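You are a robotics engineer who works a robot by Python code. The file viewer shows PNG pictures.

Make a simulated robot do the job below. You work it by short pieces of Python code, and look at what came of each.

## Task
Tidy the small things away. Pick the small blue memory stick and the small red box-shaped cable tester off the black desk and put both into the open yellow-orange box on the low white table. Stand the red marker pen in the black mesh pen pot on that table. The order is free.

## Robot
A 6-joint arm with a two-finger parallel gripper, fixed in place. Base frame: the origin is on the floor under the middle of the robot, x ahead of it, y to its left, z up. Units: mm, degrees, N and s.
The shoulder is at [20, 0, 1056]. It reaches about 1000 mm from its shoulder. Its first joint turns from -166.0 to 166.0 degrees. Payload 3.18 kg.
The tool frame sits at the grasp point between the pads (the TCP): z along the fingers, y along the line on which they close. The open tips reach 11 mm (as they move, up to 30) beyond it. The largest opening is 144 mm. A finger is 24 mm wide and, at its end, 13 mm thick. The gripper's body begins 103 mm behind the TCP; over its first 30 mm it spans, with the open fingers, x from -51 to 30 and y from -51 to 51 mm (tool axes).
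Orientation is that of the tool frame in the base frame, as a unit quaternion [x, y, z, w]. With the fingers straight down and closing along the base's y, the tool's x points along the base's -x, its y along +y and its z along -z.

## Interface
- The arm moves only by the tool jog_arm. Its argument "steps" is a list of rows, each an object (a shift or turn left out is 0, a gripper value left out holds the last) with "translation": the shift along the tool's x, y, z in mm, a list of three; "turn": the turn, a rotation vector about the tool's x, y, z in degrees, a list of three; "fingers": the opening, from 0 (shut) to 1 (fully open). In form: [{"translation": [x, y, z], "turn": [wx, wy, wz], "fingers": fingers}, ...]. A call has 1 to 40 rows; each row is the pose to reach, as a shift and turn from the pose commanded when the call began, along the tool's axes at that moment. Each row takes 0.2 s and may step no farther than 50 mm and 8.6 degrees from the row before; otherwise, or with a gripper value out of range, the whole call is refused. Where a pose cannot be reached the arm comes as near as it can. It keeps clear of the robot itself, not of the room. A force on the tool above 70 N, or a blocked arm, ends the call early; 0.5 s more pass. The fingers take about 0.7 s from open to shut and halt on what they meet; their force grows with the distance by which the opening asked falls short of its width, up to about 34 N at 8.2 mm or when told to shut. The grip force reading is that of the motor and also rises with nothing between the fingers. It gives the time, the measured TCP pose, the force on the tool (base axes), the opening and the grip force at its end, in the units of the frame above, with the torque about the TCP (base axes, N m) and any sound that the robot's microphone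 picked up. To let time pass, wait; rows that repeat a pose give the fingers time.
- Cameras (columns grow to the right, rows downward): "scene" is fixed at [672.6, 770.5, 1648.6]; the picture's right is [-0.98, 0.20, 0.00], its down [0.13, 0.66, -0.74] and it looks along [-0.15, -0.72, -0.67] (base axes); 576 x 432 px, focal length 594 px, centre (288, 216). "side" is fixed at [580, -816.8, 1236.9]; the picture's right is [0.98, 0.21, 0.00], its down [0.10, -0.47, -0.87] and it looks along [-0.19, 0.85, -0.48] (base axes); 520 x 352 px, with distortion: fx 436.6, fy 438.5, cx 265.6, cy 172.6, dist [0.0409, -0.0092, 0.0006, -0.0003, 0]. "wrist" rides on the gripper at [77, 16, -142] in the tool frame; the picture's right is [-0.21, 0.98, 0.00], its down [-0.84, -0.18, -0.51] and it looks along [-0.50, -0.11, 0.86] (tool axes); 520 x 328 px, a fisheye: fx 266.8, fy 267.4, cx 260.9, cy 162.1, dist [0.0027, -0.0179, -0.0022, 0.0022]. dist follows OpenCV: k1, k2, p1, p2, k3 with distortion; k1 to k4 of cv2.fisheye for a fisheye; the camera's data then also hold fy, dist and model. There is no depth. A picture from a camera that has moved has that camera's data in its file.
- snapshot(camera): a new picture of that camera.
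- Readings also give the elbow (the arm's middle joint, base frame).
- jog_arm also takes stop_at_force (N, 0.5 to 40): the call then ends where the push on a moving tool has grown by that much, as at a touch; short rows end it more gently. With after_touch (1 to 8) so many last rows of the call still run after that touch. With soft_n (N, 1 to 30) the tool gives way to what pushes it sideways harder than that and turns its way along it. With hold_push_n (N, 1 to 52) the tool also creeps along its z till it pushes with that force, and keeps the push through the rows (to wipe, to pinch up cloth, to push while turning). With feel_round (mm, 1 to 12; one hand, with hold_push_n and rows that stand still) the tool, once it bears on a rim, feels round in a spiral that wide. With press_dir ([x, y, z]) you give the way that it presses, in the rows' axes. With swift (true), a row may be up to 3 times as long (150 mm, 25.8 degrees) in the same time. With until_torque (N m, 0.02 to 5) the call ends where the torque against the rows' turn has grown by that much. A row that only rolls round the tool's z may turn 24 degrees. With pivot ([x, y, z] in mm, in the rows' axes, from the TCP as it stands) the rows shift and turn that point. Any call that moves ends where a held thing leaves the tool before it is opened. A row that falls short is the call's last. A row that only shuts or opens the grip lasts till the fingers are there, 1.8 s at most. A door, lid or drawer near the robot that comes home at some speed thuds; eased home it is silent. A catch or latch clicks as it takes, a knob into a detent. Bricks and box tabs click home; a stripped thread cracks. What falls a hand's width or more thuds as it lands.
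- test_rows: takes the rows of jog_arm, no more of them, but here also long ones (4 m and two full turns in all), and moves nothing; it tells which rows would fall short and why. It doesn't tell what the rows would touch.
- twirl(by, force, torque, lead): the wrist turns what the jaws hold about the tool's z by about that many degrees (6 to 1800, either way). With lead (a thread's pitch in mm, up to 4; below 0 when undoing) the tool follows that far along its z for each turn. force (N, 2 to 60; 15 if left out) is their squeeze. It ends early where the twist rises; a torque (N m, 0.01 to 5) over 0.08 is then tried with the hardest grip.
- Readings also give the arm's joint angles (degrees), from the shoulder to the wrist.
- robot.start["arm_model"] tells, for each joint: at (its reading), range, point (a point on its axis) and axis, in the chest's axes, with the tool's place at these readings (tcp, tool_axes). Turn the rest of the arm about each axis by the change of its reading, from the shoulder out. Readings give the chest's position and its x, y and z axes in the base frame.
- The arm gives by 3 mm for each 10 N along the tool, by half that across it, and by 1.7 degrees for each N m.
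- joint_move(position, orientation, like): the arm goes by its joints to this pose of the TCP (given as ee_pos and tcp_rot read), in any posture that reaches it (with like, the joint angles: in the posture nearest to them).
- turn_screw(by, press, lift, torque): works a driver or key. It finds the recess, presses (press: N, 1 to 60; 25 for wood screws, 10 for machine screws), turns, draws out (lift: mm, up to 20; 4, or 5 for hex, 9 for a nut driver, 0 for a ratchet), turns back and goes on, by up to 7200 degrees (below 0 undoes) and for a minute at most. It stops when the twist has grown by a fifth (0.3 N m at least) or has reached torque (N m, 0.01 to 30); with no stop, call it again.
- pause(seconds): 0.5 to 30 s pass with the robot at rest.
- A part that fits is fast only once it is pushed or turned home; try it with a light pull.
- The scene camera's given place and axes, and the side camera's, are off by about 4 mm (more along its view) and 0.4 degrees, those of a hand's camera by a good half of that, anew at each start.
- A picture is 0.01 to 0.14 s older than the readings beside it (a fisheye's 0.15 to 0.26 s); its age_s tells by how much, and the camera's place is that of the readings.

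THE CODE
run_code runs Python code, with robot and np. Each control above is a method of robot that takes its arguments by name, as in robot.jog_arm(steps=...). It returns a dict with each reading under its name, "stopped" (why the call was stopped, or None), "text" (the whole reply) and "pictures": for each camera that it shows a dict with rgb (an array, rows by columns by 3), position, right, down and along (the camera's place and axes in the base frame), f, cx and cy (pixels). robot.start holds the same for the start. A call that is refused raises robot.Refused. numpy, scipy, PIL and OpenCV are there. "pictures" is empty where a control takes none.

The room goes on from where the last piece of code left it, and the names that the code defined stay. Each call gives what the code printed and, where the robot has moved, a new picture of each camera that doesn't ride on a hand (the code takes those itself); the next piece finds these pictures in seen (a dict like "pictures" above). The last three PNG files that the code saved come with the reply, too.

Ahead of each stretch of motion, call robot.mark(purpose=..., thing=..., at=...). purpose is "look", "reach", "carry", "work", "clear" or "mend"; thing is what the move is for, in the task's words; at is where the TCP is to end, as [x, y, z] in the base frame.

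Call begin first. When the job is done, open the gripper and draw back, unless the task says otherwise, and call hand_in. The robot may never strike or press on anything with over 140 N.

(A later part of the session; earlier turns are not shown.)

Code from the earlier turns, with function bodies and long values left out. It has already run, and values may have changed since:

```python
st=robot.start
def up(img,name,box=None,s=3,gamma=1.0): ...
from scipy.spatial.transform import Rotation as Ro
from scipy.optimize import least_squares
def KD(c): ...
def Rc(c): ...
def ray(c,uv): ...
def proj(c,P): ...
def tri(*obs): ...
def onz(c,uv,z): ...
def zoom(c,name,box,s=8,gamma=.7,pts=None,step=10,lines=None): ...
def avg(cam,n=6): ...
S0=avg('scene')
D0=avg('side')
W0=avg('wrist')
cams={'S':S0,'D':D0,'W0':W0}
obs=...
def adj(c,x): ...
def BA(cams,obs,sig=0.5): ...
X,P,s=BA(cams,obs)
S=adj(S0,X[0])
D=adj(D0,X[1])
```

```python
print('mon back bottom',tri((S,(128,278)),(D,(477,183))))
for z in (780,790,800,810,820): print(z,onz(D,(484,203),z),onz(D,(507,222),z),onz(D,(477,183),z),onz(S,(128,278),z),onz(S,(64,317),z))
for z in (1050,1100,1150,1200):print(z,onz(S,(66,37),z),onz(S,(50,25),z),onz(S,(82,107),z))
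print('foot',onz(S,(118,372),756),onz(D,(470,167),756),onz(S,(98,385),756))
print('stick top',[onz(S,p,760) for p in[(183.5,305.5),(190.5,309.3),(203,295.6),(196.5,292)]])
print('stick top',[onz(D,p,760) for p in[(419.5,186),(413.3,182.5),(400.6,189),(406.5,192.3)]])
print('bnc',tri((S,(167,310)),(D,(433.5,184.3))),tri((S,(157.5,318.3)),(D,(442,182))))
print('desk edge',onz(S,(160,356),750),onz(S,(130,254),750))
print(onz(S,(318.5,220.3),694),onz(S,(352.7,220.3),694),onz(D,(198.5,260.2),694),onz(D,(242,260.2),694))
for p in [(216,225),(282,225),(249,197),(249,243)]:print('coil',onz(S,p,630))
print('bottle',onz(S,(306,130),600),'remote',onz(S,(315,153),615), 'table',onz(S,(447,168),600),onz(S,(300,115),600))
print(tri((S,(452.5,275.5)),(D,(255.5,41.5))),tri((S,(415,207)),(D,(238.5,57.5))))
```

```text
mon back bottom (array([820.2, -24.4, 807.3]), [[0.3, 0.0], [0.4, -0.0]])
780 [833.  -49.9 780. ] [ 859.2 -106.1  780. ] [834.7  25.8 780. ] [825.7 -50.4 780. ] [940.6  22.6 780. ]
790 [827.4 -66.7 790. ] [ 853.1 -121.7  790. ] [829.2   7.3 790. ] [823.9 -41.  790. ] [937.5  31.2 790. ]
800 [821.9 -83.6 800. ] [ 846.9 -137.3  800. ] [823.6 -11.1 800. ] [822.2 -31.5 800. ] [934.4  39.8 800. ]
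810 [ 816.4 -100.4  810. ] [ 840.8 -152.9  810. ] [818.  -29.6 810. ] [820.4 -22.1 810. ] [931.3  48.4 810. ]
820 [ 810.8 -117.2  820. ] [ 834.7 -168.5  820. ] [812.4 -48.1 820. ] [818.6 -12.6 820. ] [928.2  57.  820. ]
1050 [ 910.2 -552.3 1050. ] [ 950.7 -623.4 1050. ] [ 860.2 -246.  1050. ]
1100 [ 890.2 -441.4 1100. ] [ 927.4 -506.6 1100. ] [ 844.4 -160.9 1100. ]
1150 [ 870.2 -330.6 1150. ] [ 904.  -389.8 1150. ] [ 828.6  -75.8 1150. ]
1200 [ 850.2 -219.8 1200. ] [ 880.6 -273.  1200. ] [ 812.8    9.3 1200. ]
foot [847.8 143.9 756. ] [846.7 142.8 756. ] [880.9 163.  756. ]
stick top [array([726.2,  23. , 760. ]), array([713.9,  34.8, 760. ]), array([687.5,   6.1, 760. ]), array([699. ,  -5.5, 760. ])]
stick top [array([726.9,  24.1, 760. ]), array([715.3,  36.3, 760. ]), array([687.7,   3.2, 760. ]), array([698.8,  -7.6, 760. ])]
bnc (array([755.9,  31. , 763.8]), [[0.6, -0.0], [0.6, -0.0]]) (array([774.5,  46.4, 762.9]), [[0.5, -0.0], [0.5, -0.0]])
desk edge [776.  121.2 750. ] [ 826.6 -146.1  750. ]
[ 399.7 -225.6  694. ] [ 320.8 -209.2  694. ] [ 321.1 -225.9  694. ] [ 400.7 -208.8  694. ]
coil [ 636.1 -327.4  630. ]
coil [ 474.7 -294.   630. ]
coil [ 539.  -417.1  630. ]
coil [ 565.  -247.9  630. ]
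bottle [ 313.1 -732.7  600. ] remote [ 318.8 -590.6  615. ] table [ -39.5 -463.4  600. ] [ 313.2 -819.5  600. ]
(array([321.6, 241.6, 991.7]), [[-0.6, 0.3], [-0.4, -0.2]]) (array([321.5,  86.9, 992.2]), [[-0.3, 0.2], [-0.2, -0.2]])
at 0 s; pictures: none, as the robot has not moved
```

```python
from scipy.spatial.transform import Slerp, RotationSpline
from scipy.interpolate import CubicSpline, PchipInterpolator
AM=st['arm_model'];CH=np.array(st['chest position'])
def fk(q,pts=False):
    R=np.eye(3);t=np.zeros(3);out=[]
    for i in range(7):
        a=np.array(AM['axis'][i]);p=np.array(AM['point'][i]);out.append(R@p+t+CH)
        if np.linalg.norm(a)==0: continue
        Ri=Ro.from_rotvec(a/np.linalg.norm(a)*np.radians(q[i]-AM['at'][i])).as_matrix()
        t=t+R@(p-Ri@p);R=R@Ri
    P=R@np.array(AM['tcp'])+t+CH;RR=R@np.array(AM['tool_axes']).T
    return (P,RR,out) if pts else (P,RR)
J=[0,1,3,4,5,6]
def ik(P,R,q0):
    def f(x):
        q=np.zeros(7);q[J]=x;p,r=fk(q);return np.r_[p-P,300*Ro.from_matrix(r@R.T).as_rotvec()]
    s=least_squares(f,np.array(q0,float)[J]);q=np.zeros(7);q[J]=s.x;return q,np.abs(s.fun).max()
R0=np.diag([-1.,1,-1])
def ori(yaw,tilt=0):  # tilt>0: the fingers point toward the tool's +x side
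    return Ro.from_euler('z',yaw,degrees=True).as_matrix()@R0@Ro.from_euler('y',tilt,degrees=True).as_matrix()
q=np.array(st['joint angles'])
np.set_printoptions(suppress=True,precision=2,linewidth=160)
for n,p,R in [('stickpre',(707,14,840),ori(47.5)),('stick',(707,14,782),ori(47.5)),('boxup',(680,-156,760),ori(45)),('box',(680,-156,637),ori(45)),('tester',(745,59,783),ori(-49.5)),('box',(625,-101,637),ori(-45)),('boxup',(600,-90,750),ori(-30)),('penup',(500,20,700),ori(44,35)),('pen',(480,0,630),ori(44,35)),('mid',(430,-100,780),ori(44,0)),('potup',(360,-217,850),ori(44,-43)),('pot',(360,-217,730),ori(44,-43)),('pot',(360,-217,730),ori(20,-43)),('pot',(360,-217,730),ori(0,-43))]:
    q,e=ik(np.array(p,float),R,q);print(n,q.round(0),round(e,2),fk(q,True)[2][5].round(0),R[:,2])
```

```text
stickpre [ -1.  62.   0.  52.  -0.  66. -46.] 0.0 [ 707.   14. 1106.] [ 0.  0. -1.]
stick [ -1.  66.   0.  53.  -0.  61. -46.] 0.0 [ 707.   14. 1048.] [ 0.  0. -1.]
boxup [ 13.  67.   0.  56.  -0.  57. -58.] 0.0 [ 680. -156. 1026.] [ 0.  0. -1.]
box [ 13.  80.   0.  49.  -0.  51. -58.] 0.0 [ 680. -156.  903.] [ 0.  0. -1.]
tester [-5. 79.  0. 26. -0. 75. 54.] 0.0 [ 745.   59. 1049.] [ 0.  0. -1.]
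box [ 9. 71.  0. 73. -0. 36. 36.] 0.0 [ 625. -101.  903.] [ 0.  0. -1.]
boxup [ 9. 55.  0. 85. -0. 40. 21.] 0.0 [ 600.  -90. 1016.] [ 0.  0. -1.]
penup [-12.  68.   0.  77. -19.  67. -19.] 0.0 [610. 126. 918.] [-0.41 -0.4  -0.82]
pen [-10.  74.   0.  78. -21.  60. -17.] 0.0 [590. 106. 848.] [-0.41 -0.4  -0.82]
mid [ 14.  37.   0. 122.  -0.  21. -58.] 0.0 [ 430. -100. 1046.] [ 0.  0. -1.]
potup [  58.   36.    0.  126.   61.   49. -157.] 0.0 [ 230. -343. 1045.] [ 0.49  0.47 -0.73]
pot [  58.   54.    0.  122.   73.   44. -174.] 0.0 [ 230. -343.  925.] [ 0.49  0.47 -0.73]
pot [  59.   53.    0.  135.  110.   45. -191.] 0.0 [ 190. -279.  925.] [ 0.64  0.23 -0.73]
pot [  54.   54.    0.  144.  138.   56. -198.] 0.0 [ 179. -217.  925.] [ 0.68  0.   -0.73]
at 0 s; pictures: none, as the robot has not moved
```

```python
qs=np.array([0,60,0,60,0,50,0.])
def show(n,p,yaw,tilt,back=0,q0=qs):
    R=ori(yaw,tilt);q0=np.array(q0,float);p=np.array(p,float)-back*R[:,2]
    q,e=ik(p,R,q0);print(n,yaw,tilt,back,q.round(0),round(e,2),fk(q,True)[2][5].round(0))
for t in(-8,-10,-12,-15):
    for b in(30,100):show('stick',(707,14,754),47.5,t,b)
for t in(-12,-15,-18,-22):
    for b in(30,100):show('tester',(745.5,59.4,756),-49.5,t,b)
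for t in(15,20,25,30):
    for b in(30,100):show('pen',(472,-8,607),-136,t,b,[0,60,0,60,0,50,150])
for y in(-156,-146,-136,-126):
  for t in(-45,-50,-55):
    for z in(720,840):show('pot%d'%z,(375,-202,z),y,t,25,[55,50,0,120,60,45,0])
```

```text
stick 47.5 -8 30 [  1.  62.   0.  64.   8.  50. -54.] 0.0 [ 679.  -16. 1047.]
stick 47.5 -8 100 [  2.  55.   0.  65.   7.  55. -54.] 0.0 [ 673.  -24. 1116.]
stick 47.5 -10 30 [  2.  61.   0.  66.  10.  47. -56.] 0.0 [ 672.  -24. 1046.]
stick 47.5 -10 100 [  3.  54.   0.  68.  10.  52. -56.] 0.0 [ 664.  -33. 1114.]
stick 47.5 -12 30 [  3.  60.   0.  68.  13.  45. -59.] 0.0 [ 666.  -31. 1044.]
stick 47.5 -12 100 [  4.  53.   0.  71.  12.  50. -59.] 0.0 [ 656.  -42. 1112.]
stick 47.5 -15 30 [  4.  59.   0.  71.  18.  42. -64.] 0.0 [ 655.  -43. 1040.]
stick 47.5 -15 100 [  5.  51.   0.  74.  17.  46. -63.] 0.0 [ 643.  -56. 1108.]
tester -49.5 -12 30 [ -9.  68.   0.  50. -12.  56.  65.] 0.0 [ 705.  106. 1046.]
tester -49.5 -12 100 [-10.  61.   0.  52. -12.  61.  65.] 0.0 [ 696.  117. 1114.]
tester -49.5 -15 30 [-10.  67.   0.  53. -16.  53.  68.] 0.0 [ 696.  118. 1042.]
tester -49.5 -15 100 [-11.  60.   0.  57. -16.  57.  68.] 0.0 [ 684.  131. 1110.]
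tester -49.5 -18 30 [-11.  66.   0.  57. -20.  51.  72.] 0.0 [ 686.  129. 1038.]
tester -49.5 -18 100 [-13.  58.   0.  60. -20.  54.  73.] 0.0 [ 672.  145. 1104.]
tester -49.5 -22 30 [-12.  65.   0.  60. -27.  48.  79.] 0.0 [ 673.  144. 1030.]
tester -49.5 -22 100 [-14.  57.   0.  64. -26.  51.  79.] 0.0 [ 656.  164. 1095.]
pen -136 15 30 [  9.  59.   0. 120. -57. -14. 184.] 0.0 [417. -61. 893.]
pen -136 15 100 [ 11.  48.   0. 126. -77. -13. 203.] 0.0 [404. -74. 961.]
pen -136 20 30 [ 12.  60.   0. 122. 128.  21.  -4.] 0.0 [399. -78. 885.]
pen -136 20 100 [ 15.  49.   0. 128. -65. -19. 186.] 0.0 [382. -95. 951.]
pen -136 25 30 [ 15.  61.   0. 123. 129.  28.  -8.] 0.0 [382. -95. 875.]
pen -136 25 100 [ 19.  51.   0. 130. 119.  26.  -2.] 0.0 [ 361. -115.  939.]
pen -136 30 30 [ 18.  63.   0. 124. 128.  34. -11.] 0.0 [ 365. -111.  863.]
pen -136 30 100 [ 23.  53.   0. 132. 120.  32.  -8.] 0.0 [ 340. -135.  924.]
pot720 -156 -45 25 [ 12.  62.   0.  90. 153. -69. -17.] 0.0 [ 563. -118.  926.]
pot840 -156 -45 25 [ 12.  49.   0.  94. 155. -78. -22.] 0.0 [ 563. -118. 1046.]
pot720 -156 -50 25 [ 11.  66.   0.  85. 153. -75. -17.] 0.0 [ 579. -111.  907.]
pot840 -156 -50 25 [ 11.  52.   0.  90. 154. -83. -21.] 0.0 [ 579. -111. 1027.]
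pot720 -156 -55 25 [ 10.  69.   0.  81. 152. -81. -17.] 0.0 [ 593. -105.  887.]
pot840 -156 -55 25 [ 10.  55.   0.  86. 152. -88. -20.] 0.0 [ 593. -105. 1007.]
pot720 -146 -45 25 [  9.  61.   0.  95. 147. -64. -18.] 0.0 [545. -87. 926.]
pot840 -146 -45 25 [  9.  46.   0.  99. 149. -73. -24.] 0.0 [ 545.  -87. 1046.]
pot720 -146 -50 25 [  8.  64.   0.  91. 147. -70. -18.] 0.0 [560. -77. 907.]
pot840 -146 -50 25 [  8.  50.   0.  96. 148. -78. -23.] 0.0 [ 560.  -77. 1027.]
pot720 -146 -55 25 [  7.  67.   0.  87. 146. -76. -17.] 0.0 [573. -69. 887.]
pot840 -146 -55 25 [  7.  53.   0.  93. 147. -83. -22.] 0.0 [ 573.  -69. 1007.]
pot720 -136 -45 25 [  7.  59.   0. 101. 140. -59. -18.] 0.0 [523. -59. 926.]
pot840 -136 -45 25 [  7.  44.   0. 105. 144. -68. -26.] 0.0 [ 523.  -59. 1046.]
pot720 -136 -50 25 [  5.  62.   0.  98. 140. -65. -17.] 0.0 [535. -47. 907.]
pot840 -136 -50 25 [  5.  47.   0. 102. 143. -73. -24.] 0.0 [ 535.  -47. 1027.]
pot720 -136 -55 25 [  4.  65.   0.  94. 140. -70. -16.] 0.0 [546. -36. 887.]
pot840 -136 -55 25 [  4.  50.   0. 100. 141. -77. -22.] 0.0 [ 546.  -36. 1007.]
pot720 -126 -45 25 [  4.  57.   0. 107. 132. -54. -16.] 0.0 [496. -35. 926.]
pot840 -126 -45 25 [  4.  41.   0. 111. 137. -63. -26.] 0.0 [ 496.  -35. 1046.]
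pot720 -126 -50 25 [  3.  60.   0. 104. 132. -60. -15.] 0.0 [506. -22. 907.]
pot840 -126 -50 25 [  3.  44.   0. 109. 136. -67. -24.] 0.0 [ 506.  -22. 1027.]
pot720 -126 -55 25 [  1.  63.   0. 101. 132. -65. -14.] 0.0 [515.  -9. 887.]
pot840 -126 -55 25 [  1.  48.   0. 107. 135. -72. -22.] 0.0 [ 515.   -9. 1007.]
at 0 s; pictures: none, as the robot has not moved
```

```python
cmd={'P':np.array(st['ee_pos'],float),'R':Ro.from_quat(st['tcp_rot']).as_matrix(),'g':1.0}
last=st
def meas(r): return np.array(r['ee_pos'],float),Ro.from_quat(r['tcp_rot']).as_matrix()
def plan(wps,v=38,w=7.0,blend=35,ramp=2.5,minrows=2):
    # wps: list of (P,R,gap_mm or None); polyline with rounded corners, eased at both ends
    Ps=[cmd['P']]+[np.array(a[0],float) for a in wps];Rs=[cmd['R']]+[a[1] for a in wps];gs=[cmd['g']]
    for a in wps: gs.append(gs[-1] if len(a)<3 or a[2] is None else a[2]/144)
    L=[max(np.linalg.norm(Ps[i+1]-Ps[i]),np.degrees(Ro.from_matrix(Rs[i].T@Rs[i+1]).magnitude())*v/w,1e-2) for i in range(len(wps))]
    s=np.r_[0,np.cumsum(L)];Q=Ro.from_matrix(Rs);sl=Slerp(s,Q);Ps=np.array(Ps)
    def at(x):
        h=max(0,min(blend,x,s[-1]-x)) if len(wps)>1 else 0
        xs=np.clip(x+np.linspace(-h,h,21),0,s[-1])
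        return np.array([np.interp(xs,s,Ps[:,k]).mean() for k in range(3)]),sl(xs).mean().as_matrix(),float(np.interp(x,s,gs))
    n=max(minrows,int(np.ceil(s[-1]/v+ramp)))
    t=np.linspace(0,n,n*50+1);rp=min(ramp,n/2);vel=np.clip(np.minimum(t,n-t)/rp,0,1);vel=vel*vel*(3-2*vel)
    c=np.r_[0,np.cumsum((vel[1:]+vel[:-1])/2)];c=c/c[-1]*s[-1]
    return [at(x) for x in c[50::50]]
def rows(path):
    return [{'translation':(cmd['R'].T@(p-cmd['P'])).round(3).tolist(),'turn':np.degrees(Ro.from_matrix(cmd['R'].T@R).as_rotvec()).round(3).tolist(),'fingers':float(np.clip(g,0,1))} for p,R,g in path]
def check(path,verbose=True):
    q=np.array(last['joint angles'],float)
    for p,R,g in path:
        q,e=ik(p,R,q)
        if verbose:print(p.round(0),'tip',(p+30*R[:,2]).round(0),round(g*144),q.round(0),round(e,1))
    print(robot.test_rows(steps=rows(path))['text'])
def go(path,**kw):
    global last
    r=robot.jog_arm(steps=rows(path),**kw);last=r
    cmd['P'],cmd['R'],cmd['g']=path[-1]
    p,R=meas(r);print(r['text']);print('stopped',r['stopped'],'err',p-cmd['P'],np.degrees(Ro.from_matrix(R@cmd['R'].T).as_rotvec()))
    if r['stopped']: cmd['P'],cmd['R']=p,R
    return r
Rs_=ori(47.5,-10);G=np.array([707,14,754.]);pre=G-80*Rs_[:,2]
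path=plan([(pre,Rs_,46)]);check(path)
```

```text
[ 325.  158. 1005.] tip [325. 158. 975.] 143 [-27.   3.   0. 125.   0.  52.  27.] 0.0
[344. 150. 996.] tip [345. 151. 966.] 138 [-25.   5.   0. 125.   0.  50.  22.] 0.0
[374. 138. 982.] tip [375. 138. 952.] 130 [-21.   8.   0. 123.   0.  48.  14.] 0.0
[404. 126. 968.] tip [405. 126. 938.] 122 [-18.  12.   0. 120.   1.  45.   7.] 0.0
[434. 113. 955.] tip [436. 114. 925.] 115 [-15.  16.   0. 117.   1.  44.  -0.] 0.0
[464. 101. 941.] tip [466. 102. 911.] 107 [-12.  20.   0. 114.   2.  42.  -8.] 0.0
[494.  88. 927.] tip [496.  90. 897.] 99 [ -9.  24.   0. 110.   3.  41. -15.] 0.0
[525.  76. 913.] tip [527.  77. 883.] 91 [ -7.  28.   0. 106.   4.  41. -22.] 0.0
[555.  63. 899.] tip [557.  65. 869.] 83 [ -5.  33.   0. 101.   5.  41. -28.] 0.0
[585.  51. 885.] tip [588.  53. 855.] 75 [ -3.  37.   0.  95.   6.  42. -35.] 0.0
[615.  38. 871.] tip [618.  41. 841.] 68 [ -1.  42.   0.  89.   8.  43. -41.] 0.0
[645.  26. 857.] tip [648.  29. 827.] 60 [  0.  46.   0.  82.   9.  45. -47.] 0.0
[674.  13. 843.] tip [678.  17. 814.] 52 [  2.  51.   0.  75.   9.  48. -52.] 0.0
[694.   5. 835.] tip [697.   9. 805.] 47 [  3.  55.   0.  69.  10.  50. -55.] 0.0
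[698.   4. 833.] tip [701.   8. 803.] 46 [  3.  56.   0.  68.  10.  51. -56.] 0.0
every row is in reach
at 0 s; pictures: scene, side
```

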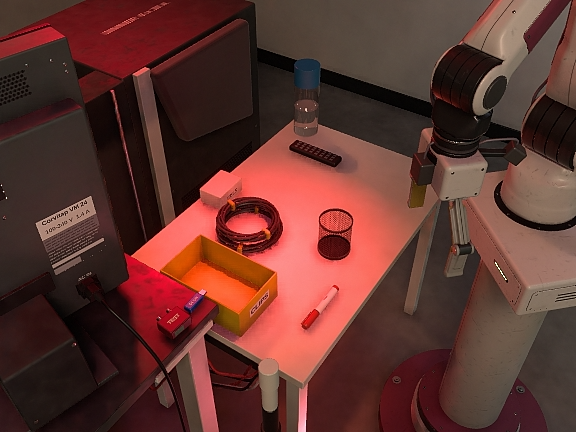

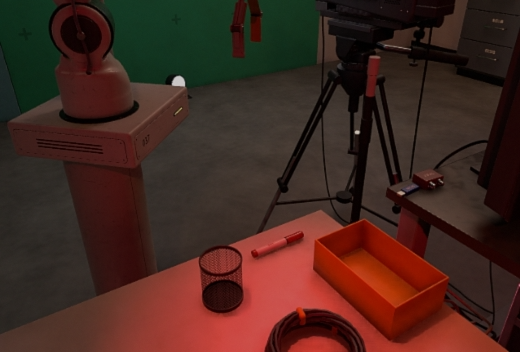

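```python
robot.mark(purpose='reach',thing='small blue memory stick',at=(G-30*Rs_[:,2]).round(1).tolist())
r=go(path)
W1=avg('wrist');S1=avg('scene');D1=avg('side')
zoom(W1,'a.png',(0,0,520,328),3,step=20);zoom(S1,'b.png',(140,200,260,350),8);zoom(D1,'c.png',(360,100,480,220),10)
```

```text
time_s: 3.5
ee_pos: [699.1, 4.6, 833.4]
tcp_rot: [-0.4, 0.912, 0.036, 0.081]
contact_force: [-0.6, 0.5, -0.1]
ft_torque: [-0.02, 0.01, 0.04]
finger_gap: 46.3
finger_force: 0.0
joint angles: [2.7, 55.3, 0.0, 68.3, 10.1, 50.3, -56.1]
elbow: [365.3, -16.0, 1249.8]
joints allow a turn about the tool's z of: [220.0, -110.0]
chest position: [-1.0, 0.3, 1057.0]
chest axes: [[1.0, 0.0, 0.0], [0.0, 1.0, 0.0], [0.0, 0.0, 1.0]]
stopped None err [1.49 0.84 0.62] [ 0.16 -0.08 -0.13]
at 4 s; pictures: scene, side, a.png, b.png, c.png
```

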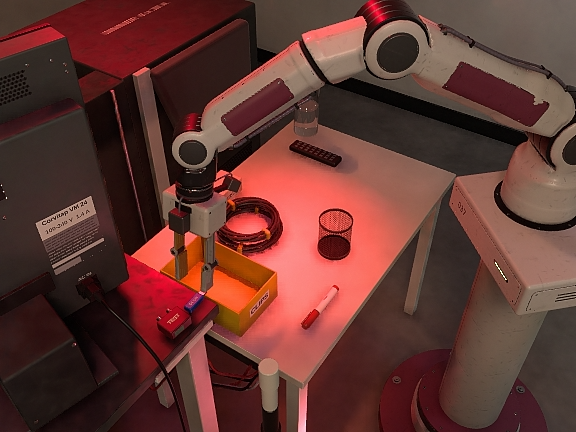

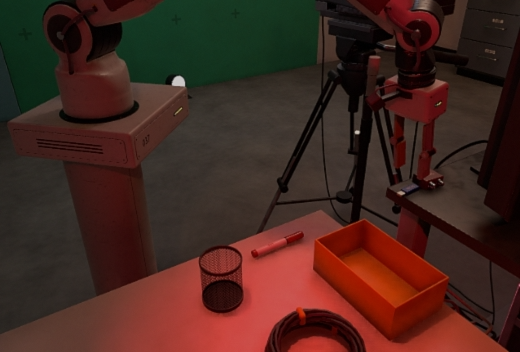

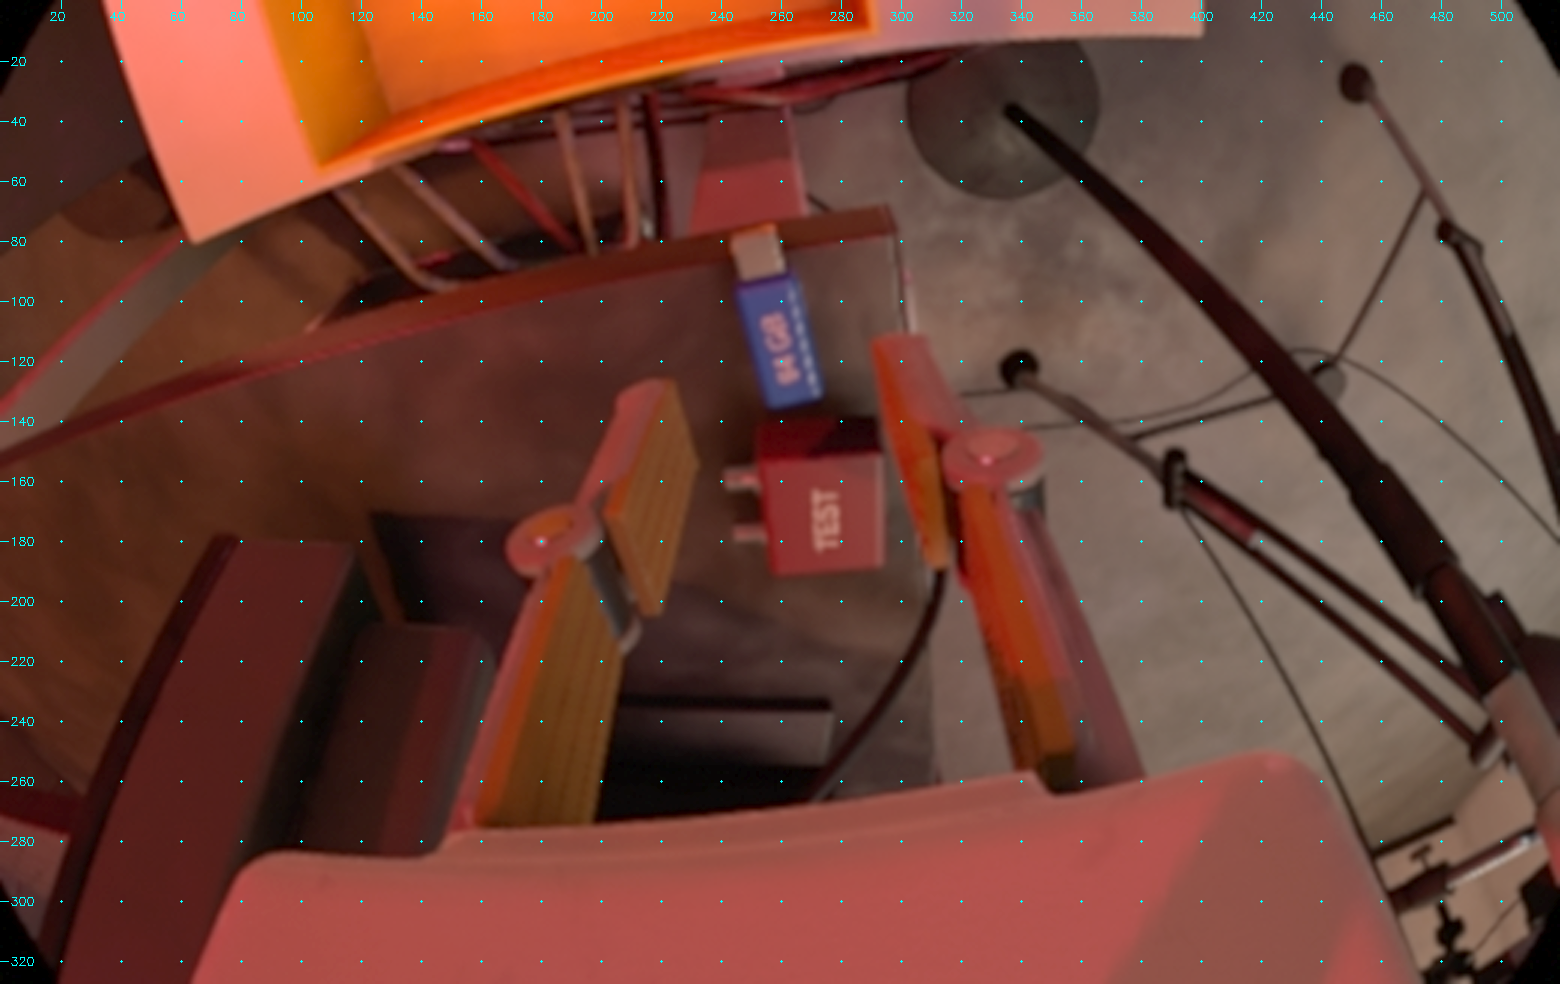

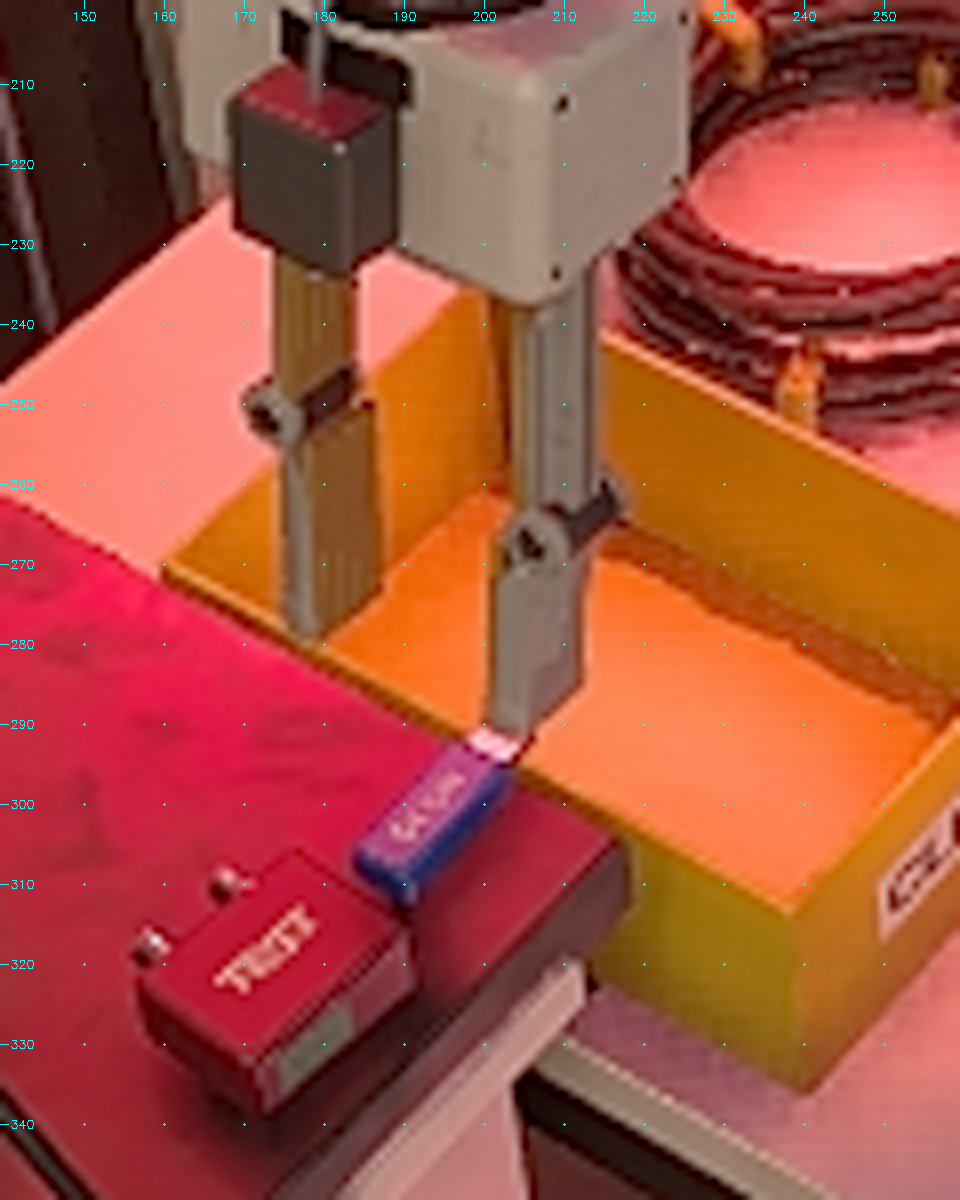

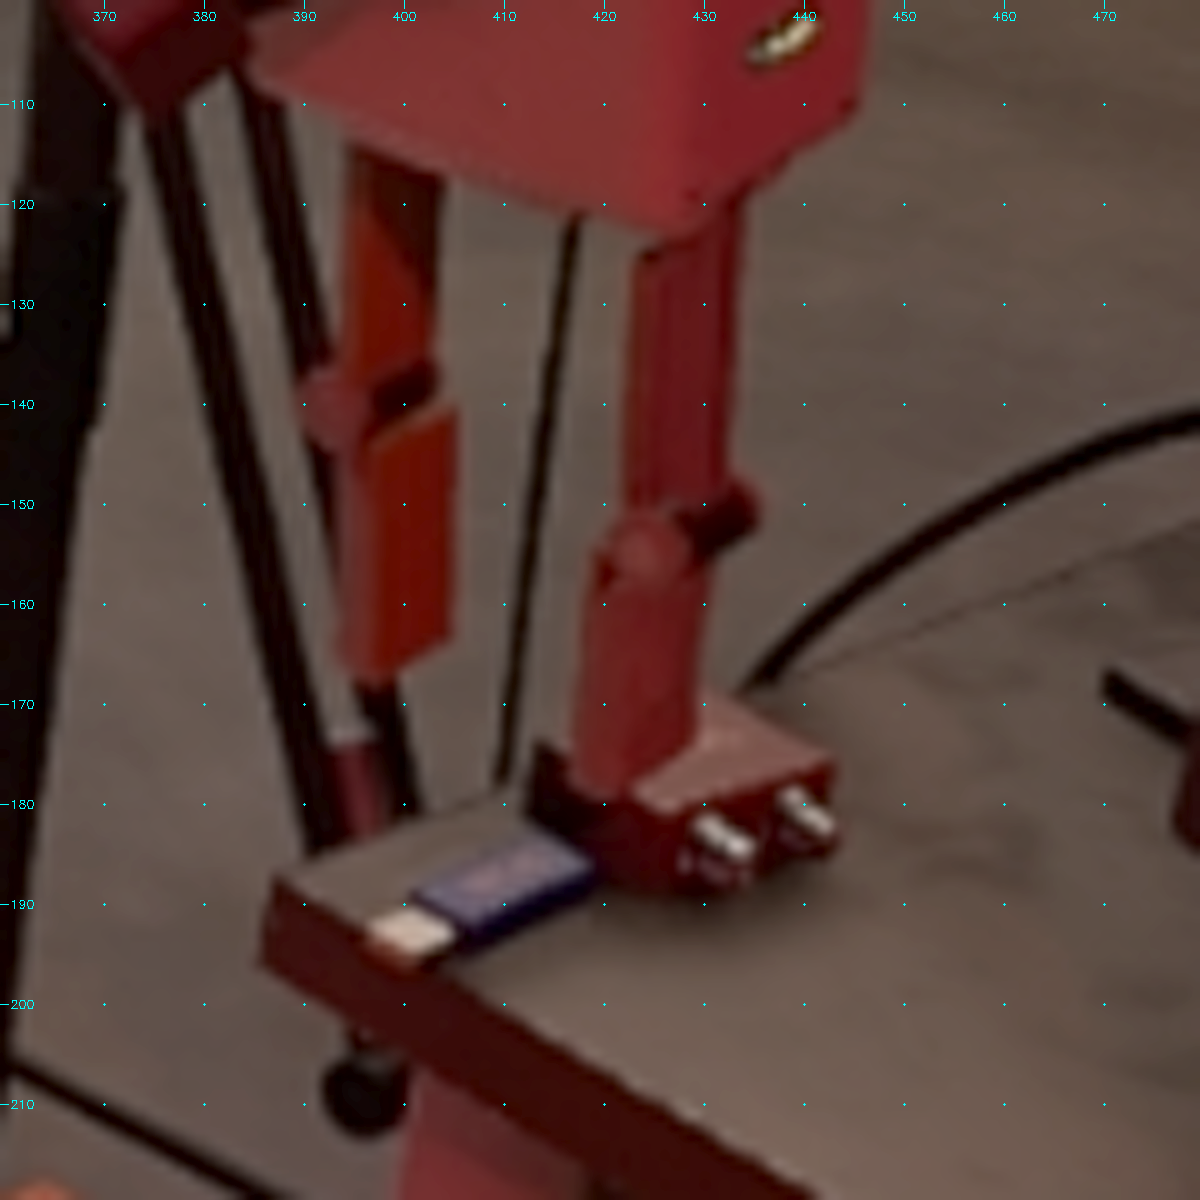

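```python
p1,R1=meas(r)
def fing(p,R,gap,d=30):
    L=[]
    for s in(1,-1):
        L.append(np.array([p+R@np.array(a) for a in[(12,s*gap/2,d-40),(12,s*gap/2,d),(-12,s*gap/2,d),(-12,s*gap/2,d-40)]]))
    return L
F=fing(p1,R1,46.3)
zoom(adj(W1,X[2]),'a.png',(190,60,330,210),8,lines=F,pts=[P[k] for k in('T1','T2','T3','T4','stickmid','plug','deskcorner')]);zoom(adj(S1,X[0]),'b.png',(160,240,230,320),12,lines=F);zoom(adj(D1,X[1]),'c.png',(380,130,450,200),14,lines=F)
```

```text
at 4 s; pictures: a.png, b.png, c.png
```

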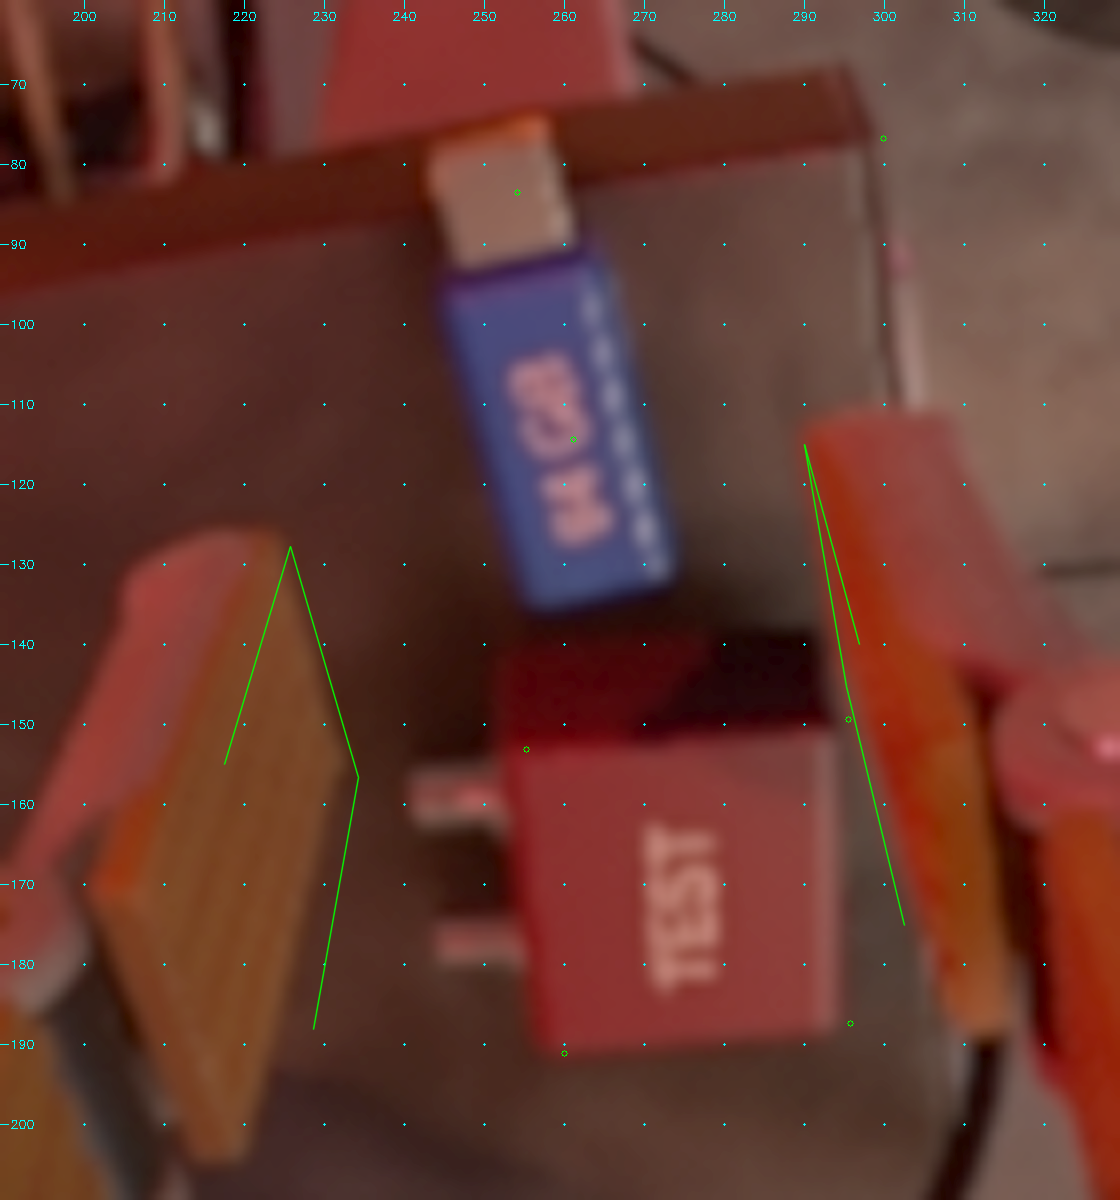

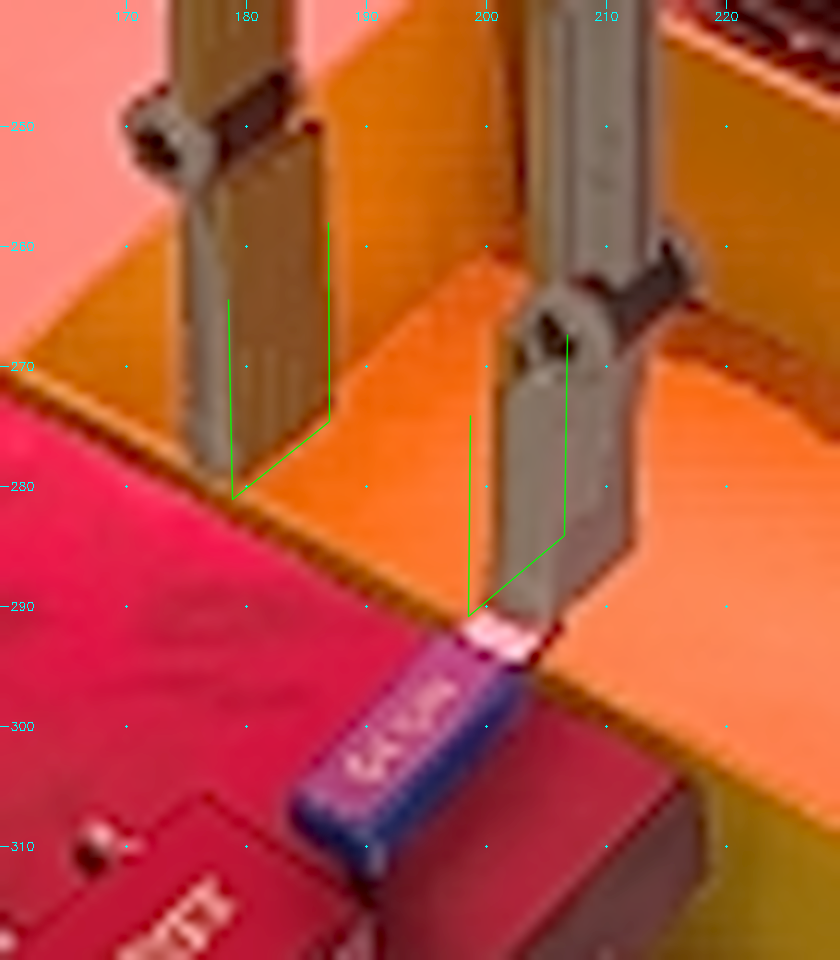

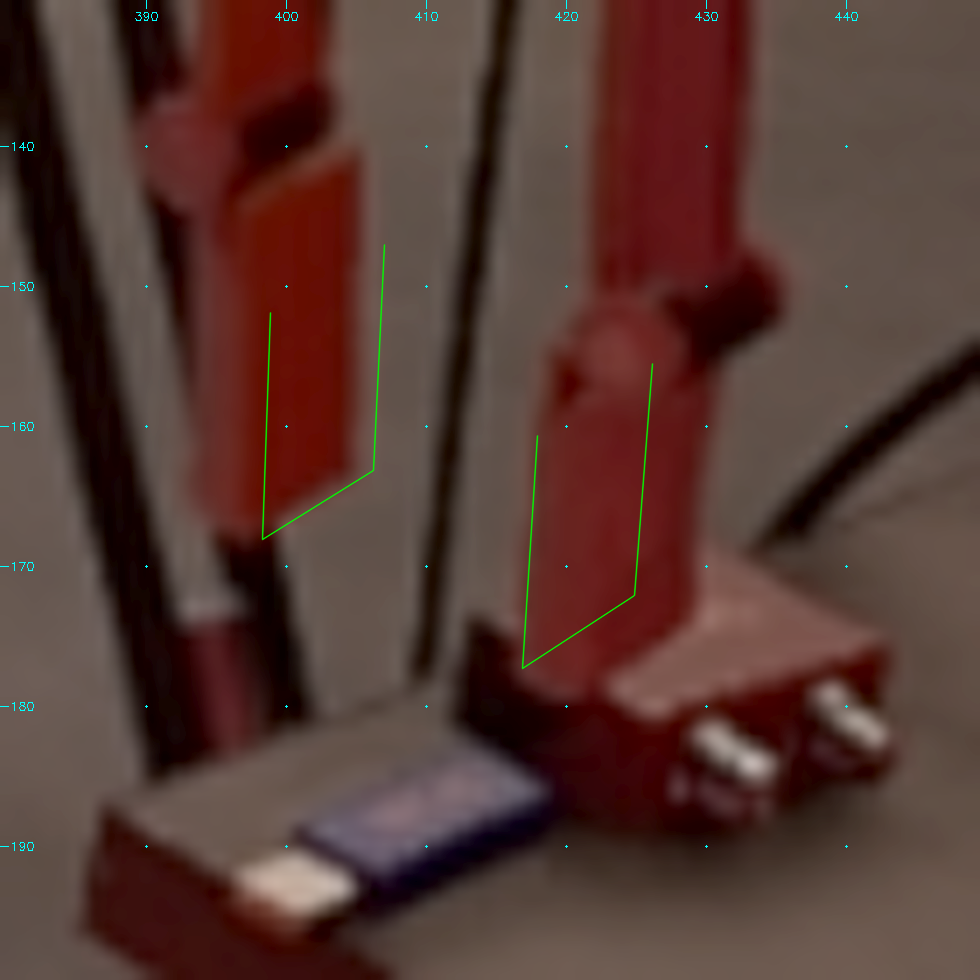

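```python
cams['W1']=W1
for k,uv in {'T1':(294,150.3),'T2':(253.3,153.3),'T3':(257.7,191.8),'T4':(294.3,188.7),'stickmid':(259.7,114.7),'plug':(252.3,84.7),'deskcorner':(298,77),'boxB':(292,10.5),'boxC':(106,57),'tabcorner':(401,12)}.items(): obs[k]['W1']=uv
known=[((12,-23.5,30),{'S':(187.5,273.8),'W1':(224.3,126.2)}),((-12,-23.5,30),{'S':(179,280),'W1':(232.5,155)}),((12,23.5,30),{'D':(396.5,167.7),'W1':(290,113.3)}),((-12,23.5,30),{'D':(404.8,163.2),'S':(200,290.7)})]
known=[(p1+R1@np.array(a),o) for a,o in known]
def BA(cams,obs,known,sig=0.5):
    names=list(obs);P0=np.array([tri(*[(cams[c],uv) for c,uv in obs[k].items()])[0] for k in names])
    idx=lambda n:{'S':0,'D':1}.get(n,2)
    def f(x):
        cs={n:adj(c,x[6*idx(n):6*idx(n)+6]) for n,c in cams.items()};P=x[18:].reshape(-1,3);r=[]
        for p,o in list(zip(P,[obs[k] for k in names]))+known:
            for c,uv in o.items(): r+=list((proj(cs[c],p)[0]-uv)/sig)
        pr=np.array([3,3,5,.3,.3,.3]);r+=list(x[:18]/np.r_[pr,pr,pr*.55]);return np.array(r)
    s=least_squares(f,np.r_[np.zeros(18),P0.ravel()],loss='soft_l1')
    return s.x[:18].reshape(3,6),dict(zip(names,s.x[18:].reshape(-1,3).round(1))),s
X,P,s=BA(cams,obs,known);print(X,np.abs(s.fun).max())
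for k in P:print(k,P[k])
w=adj(W1,X[2]);zz=P['stickmid'][2]
c=np.array([onz(w,uv,zz) for uv in[(244.8,97),(266,93),(274,132.3),(255.3,136.5)]]);print(c,c.mean(0));d=(c[2]+c[3]-c[0]-c[1])/2;print(np.degrees(np.arctan2(d[1],d[0])),np.linalg.norm(d),np.linalg.norm(c[0]-c[1]))
d=(P['T4']+P['T3']-P['T1']-P['T2'])/2;print(np.degrees(np.arctan2(d[1],d[0])),np.linalg.norm(d),sum(P['T%d'%i] for i in(1,2,3,4))/4)
```

```text
[[-1.16  1.23  4.82  0.09  0.2  -0.2 ]
 [ 0.4   1.9  -2.22  0.25 -0.01  0.01]
 [ 1.14  0.85  0.35  0.07 -0.07  0.02]] 1.9304371222966665
boxA [527.3 -98.4 678.9]
boxB [624.7  -1.2 676.7]
boxC [ 777.7 -154.4  678.1]
boxD [ 680.4 -250.8  677.7]
boxA0 [527.3 -97.6 600.9]
boxB0 [625.8  -1.7 599.7]
tabcorner [519.3 134.8 597.9]
pot0 [ 362.9 -216.9  603.3]
pot1 [ 362.6 -216.3  692.7]
penjoint [454.7 -26.4 610. ]
pencap [488.1   6.1 608.6]
pentail [393.3 -86.5 609.1]
deskcorner [665.3  23.8 748.6]
T1 [717.4  58.3 770. ]
T2 [741.   29.5 770.3]
T3 [778.9  61.1 771.9]
T4 [754.8  90.3 771.4]
stickmid [709.4  14.5 760.1]
plug [690.6  -6.  756.8]
pole [611.3 313.  950.9]
[[702.3  -5.6 760.1]
 [689.4   6.8 760.1]
 [717.   36.  760.1]
 [730.4  24.6 760.1]] [709.77  15.45 760.1 ]
46.84119380602772 40.71501565761709 17.893294833540285
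40.185155660247446 49.30529890387031 [748.03  59.8  770.9 ]
at 4 s; pictures: none, as the robot has not moved
```

```python
err=p1-cmd['P']
Rs_=ori(47,-10);G=np.array([708.8,14.2,753.5]);T=G-30*Rs_[:,2]
robot.mark(purpose='reach',thing='small blue memory stick',at=T.round(1).tolist())
path=plan([(T-err,Rs_,40)],v=16,ramp=2)
path+= [(T-err,Rs_,10/144)]
r=go(path)
W2=avg('wrist',3);D2=avg('side',3)
zoom(W2,'a.png',(160,60,360,240),5,step=20);zoom(D2,'c.png',(370,130,470,220),10)
```

```text
time_s: 6.0
ee_pos: [704.5, 10.2, 782.6]
tcp_rot: [-0.396, 0.914, 0.034, 0.082]
contact_force: [0.7, -0.3, -0.3]
ft_torque: [-0.02, -0.02, 0.06]
finger_gap: 18.4
finger_force: 29.4
joint angles: [2.1, 60.5, 0.0, 66.7, 10.4, 46.6, -55.7]
elbow: [381.1, -12.7, 1215.8]
joints allow a turn about the tool's z of: [220.0, -110.0]
chest position: [-1.0, 0.3, 1057.0]
chest axes: [[1.0, 0.0, 0.0], [0.0, 1.0, 0.0], [0.0, 0.0, 1.0]]
stopped None err [0.74 0.65 0.17] [ 0.03 -0.24 -0.16]
at 6 s; pictures: scene, side, a.png, c.png
```

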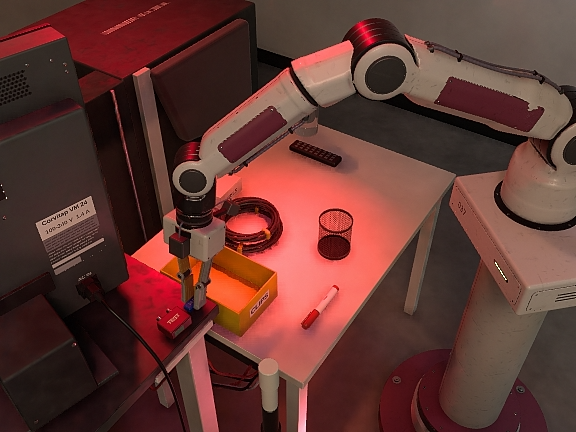

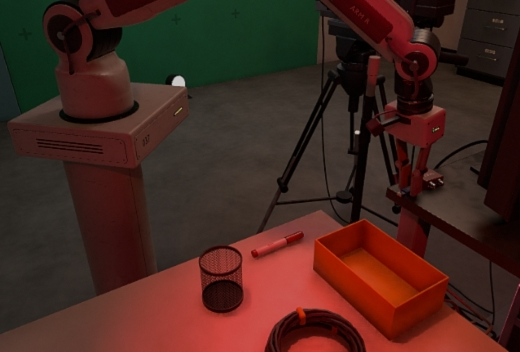

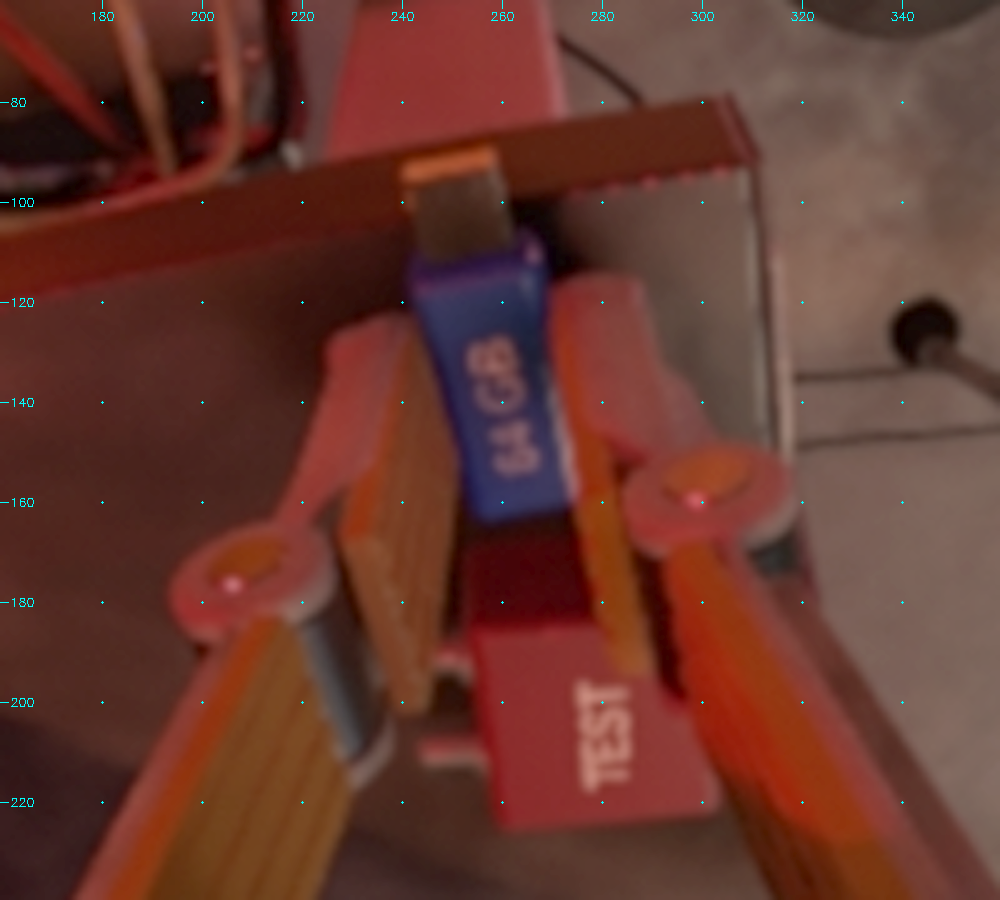

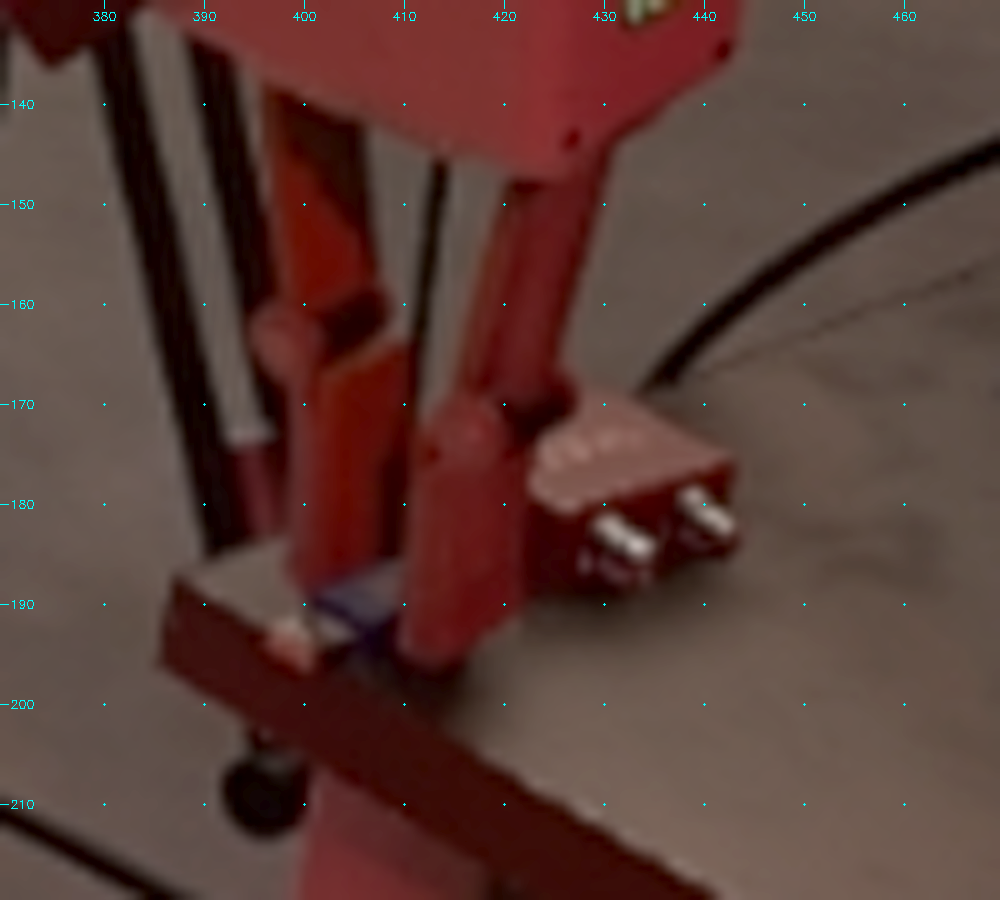

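```python
for t in(-20,-25,-30):
    for b in(30,100):show('pen',(474,-7,607),-136,t,b,[0,60,0,60,0,50,150])
for y in(-156,-146,-136,-126):
  for t in(45,50,55):
    for z in(720,840):show('pot%d'%z,(375,-202,z),y,t,25,[55,50,0,120,60,45,0])
U=np.array([.7071,.7071,0]);V=np.array([.7071,-.7071,0]);Z=np.array([0,0,1.])
BC=sum(P['box'+k] for k in 'ABCD')/4;print(BC)
tip=BC+48*V;tip[2]=753.2-749.5+602.5+8
Tb=tip-30*Rs_[:,2]
a=cmd['P']+45*Z-8*U;b=Tb.copy();b[2]=790
path=plan([(a,Rs_),(b-6*U,Rs_),(Tb,Rs_)],v=34,blend=40);check(path)
```

```text
pen -136 -20 30 [ -7.  66.   0.  93. -19.  39. 160.] 0.0 [547.  63. 885.]
pen -136 -20 100 [ -8.  59.   0.  93. -16.  46. 157.] 0.0 [564.  80. 951.]
pen -136 -25 30 [ -8.  68.   0.  88. -20.  46. 161.] 0.0 [564.  80. 875.]
pen -136 -25 100 [-10.  62.   0.  86. -17.  54. 159.] 0.0 [585. 100. 939.]
pen -136 -30 30 [-10.  71.   0.  82. -20.  54. 162.] 0.0 [580.  96. 863.]
pen -136 -30 100 [-12.  66.   0.  79. -18.  62. 160.] 0.0 [606. 120. 924.]
pot720 -156 45 25 [ 60.  53.   0. 135. 103.  46. -10.] 0.0 [ 187. -286.  926.]
pot840 -156 45 25 [ 60.  32.   0. 139.  87.  45.  13.] 0.0 [ 187. -286. 1046.]
pot720 -156 50 25 [ 63.  56.   0. 133. 101.  51. -12.] 0.0 [ 171. -293.  907.]
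pot840 -156 50 25 [ 63.  35.   0. 139.  88.  50.   8.] 0.0 [ 171. -293. 1027.]
pot720 -156 55 25 [ 65.  59.   0. 132.  99.  56. -14.] 0.0 [ 157. -299.  887.]
pot840 -156 55 25 [ 65.  38.   0. 139.  89.  55.   3.] 0.0 [ 157. -299. 1007.]
pot720 -146 45 25 [ 60.  53.   0. 128.  88.  45.  -2.] 0.0 [ 204. -317.  926.]
pot840 -146 45 25 [ 60.  34.   0. 133.  73.  47.  19.] 0.0 [ 204. -317. 1046.]
pot720 -146 50 25 [ 62.  56.   0. 127.  86.  50.  -4.] 0.0 [ 190. -327.  907.]
pot840 -146 50 25 [ 62.  37.   0. 132.  75.  52.  14.] 0.0 [ 190. -327. 1027.]
pot720 -146 55 25 [ 65.  59.   0. 125.  84.  54.  -5.] 0.0 [ 177. -335.  887.]
pot840 -146 55 25 [ 65.  40.   0. 131.  75.  57.  10.] 0.0 [ 177. -335. 1007.]
pot720 -136 45 25 [ 59.  54.   0. 122.  73.  46.   6.] 0.0 [ 227. -345.  926.]
pot840 -136 45 25 [ 59.  36.   0. 126.  62.  52.  23.] 0.0 [ 227. -345. 1046.]
pot720 -136 50 25 [ 61.  57.   0. 120.  72.  51.   4.] 0.0 [ 215. -357.  907.]
pot840 -136 50 25 [ 61.  39.   0. 125.  63.  56.  19.] 0.0 [ 215. -357. 1027.]
pot720 -136 55 25 [ 63.  60.   0. 118.  71.  56.   3.] 0.0 [ 203. -368.  887.]
pot840 -136 55 25 [ 63.  42.   0. 124.  64.  60.  16.] 0.0 [ 203. -368. 1007.]
pot720 -126 45 25 [ 57.  55.   0. 116.  61.  49.  12.] 0.0 [ 254. -368.  926.]
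pot840 -126 45 25 [ 57.  38.   0. 119.  52.  56.  25.] 0.0 [ 254. -368. 1046.]
pot720 -126 50 25 [ 60.  58.   0. 113.  60.  54.  10.] 0.0 [ 244. -382.  907.]
pot840 -126 50 25 [ 60.  41.   0. 118.  54.  61.  22.] 0.0 [ 244. -382. 1027.]
pot720 -126 55 25 [ 61.  61.   0. 110.  60.  59.   9.] 0.0 [ 235. -395.  887.]
pot840 -126 55 25 [ 61.  44.   0. 116.  55.  65.  19.] 0.0 [ 235. -395. 1007.]
[ 652.52 -126.2   677.85]
[703.   9. 786.] tip [707.  13. 757.] 10 [  2.  60.   0.  66.  10.  47. -56.] 0.0
[701.   6. 806.] tip [704.  10. 777.] 10 [  2.  58.   0.  67.  10.  49. -56.] 0.0
[697. -11. 818.] tip [701.  -7. 789.] 10 [  4.  57.   0.  68.  10.  49. -57.] 0.0
[693. -37. 818.] tip [697. -34. 789.] 10 [  6.  57.   0.  68.  11.  49. -60.] 0.0
[690. -69. 812.] tip [693. -65. 782.] 10 [  9.  57.   0.  68.  11.  49. -63.] 0.0
[ 686. -100.  805.] tip [690. -96. 775.] 10 [ 12.  58.   0.  68.  11.  50. -66.] 0.0
[ 683. -131.  798.] tip [ 686. -127.  768.] 10 [ 15.  59.   0.  66.  11.  50. -69.] 0.0
[ 680. -155.  785.] tip [ 684. -151.  756.] 10 [ 17.  61.   0.  65.  12.  50. -71.] 0.0
[ 680. -166.  763.] tip [ 683. -162.  733.] 10 [ 18.  64.   0.  64.  12.  49. -72.] 0.0
[ 680. -167.  732.] tip [ 684. -163.  702.] 10 [ 18.  67.   0.  63.  12.  47. -73.] 0.0
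[ 681. -166.  700.] tip [ 685. -162.  670.] 10 [ 18.  70.   0.  61.  13.  45. -73.] 0.0
[ 682. -165.  668.] tip [ 686. -161.  639.] 10 [ 17.  74.   0.  59.  13.  44. -74.] 0.0
[ 683. -164.  648.] tip [ 686. -160.  618.] 10 [ 17.  76.   0.  57.  13.  43. -74.] 0.0
[ 683. -164.  644.] tip [ 686. -160.  614.] 10 [ 17.  77.   0.  56.  13.  43. -74.] 0.0
every row is in reach
at 6 s; pictures: scene, side
```

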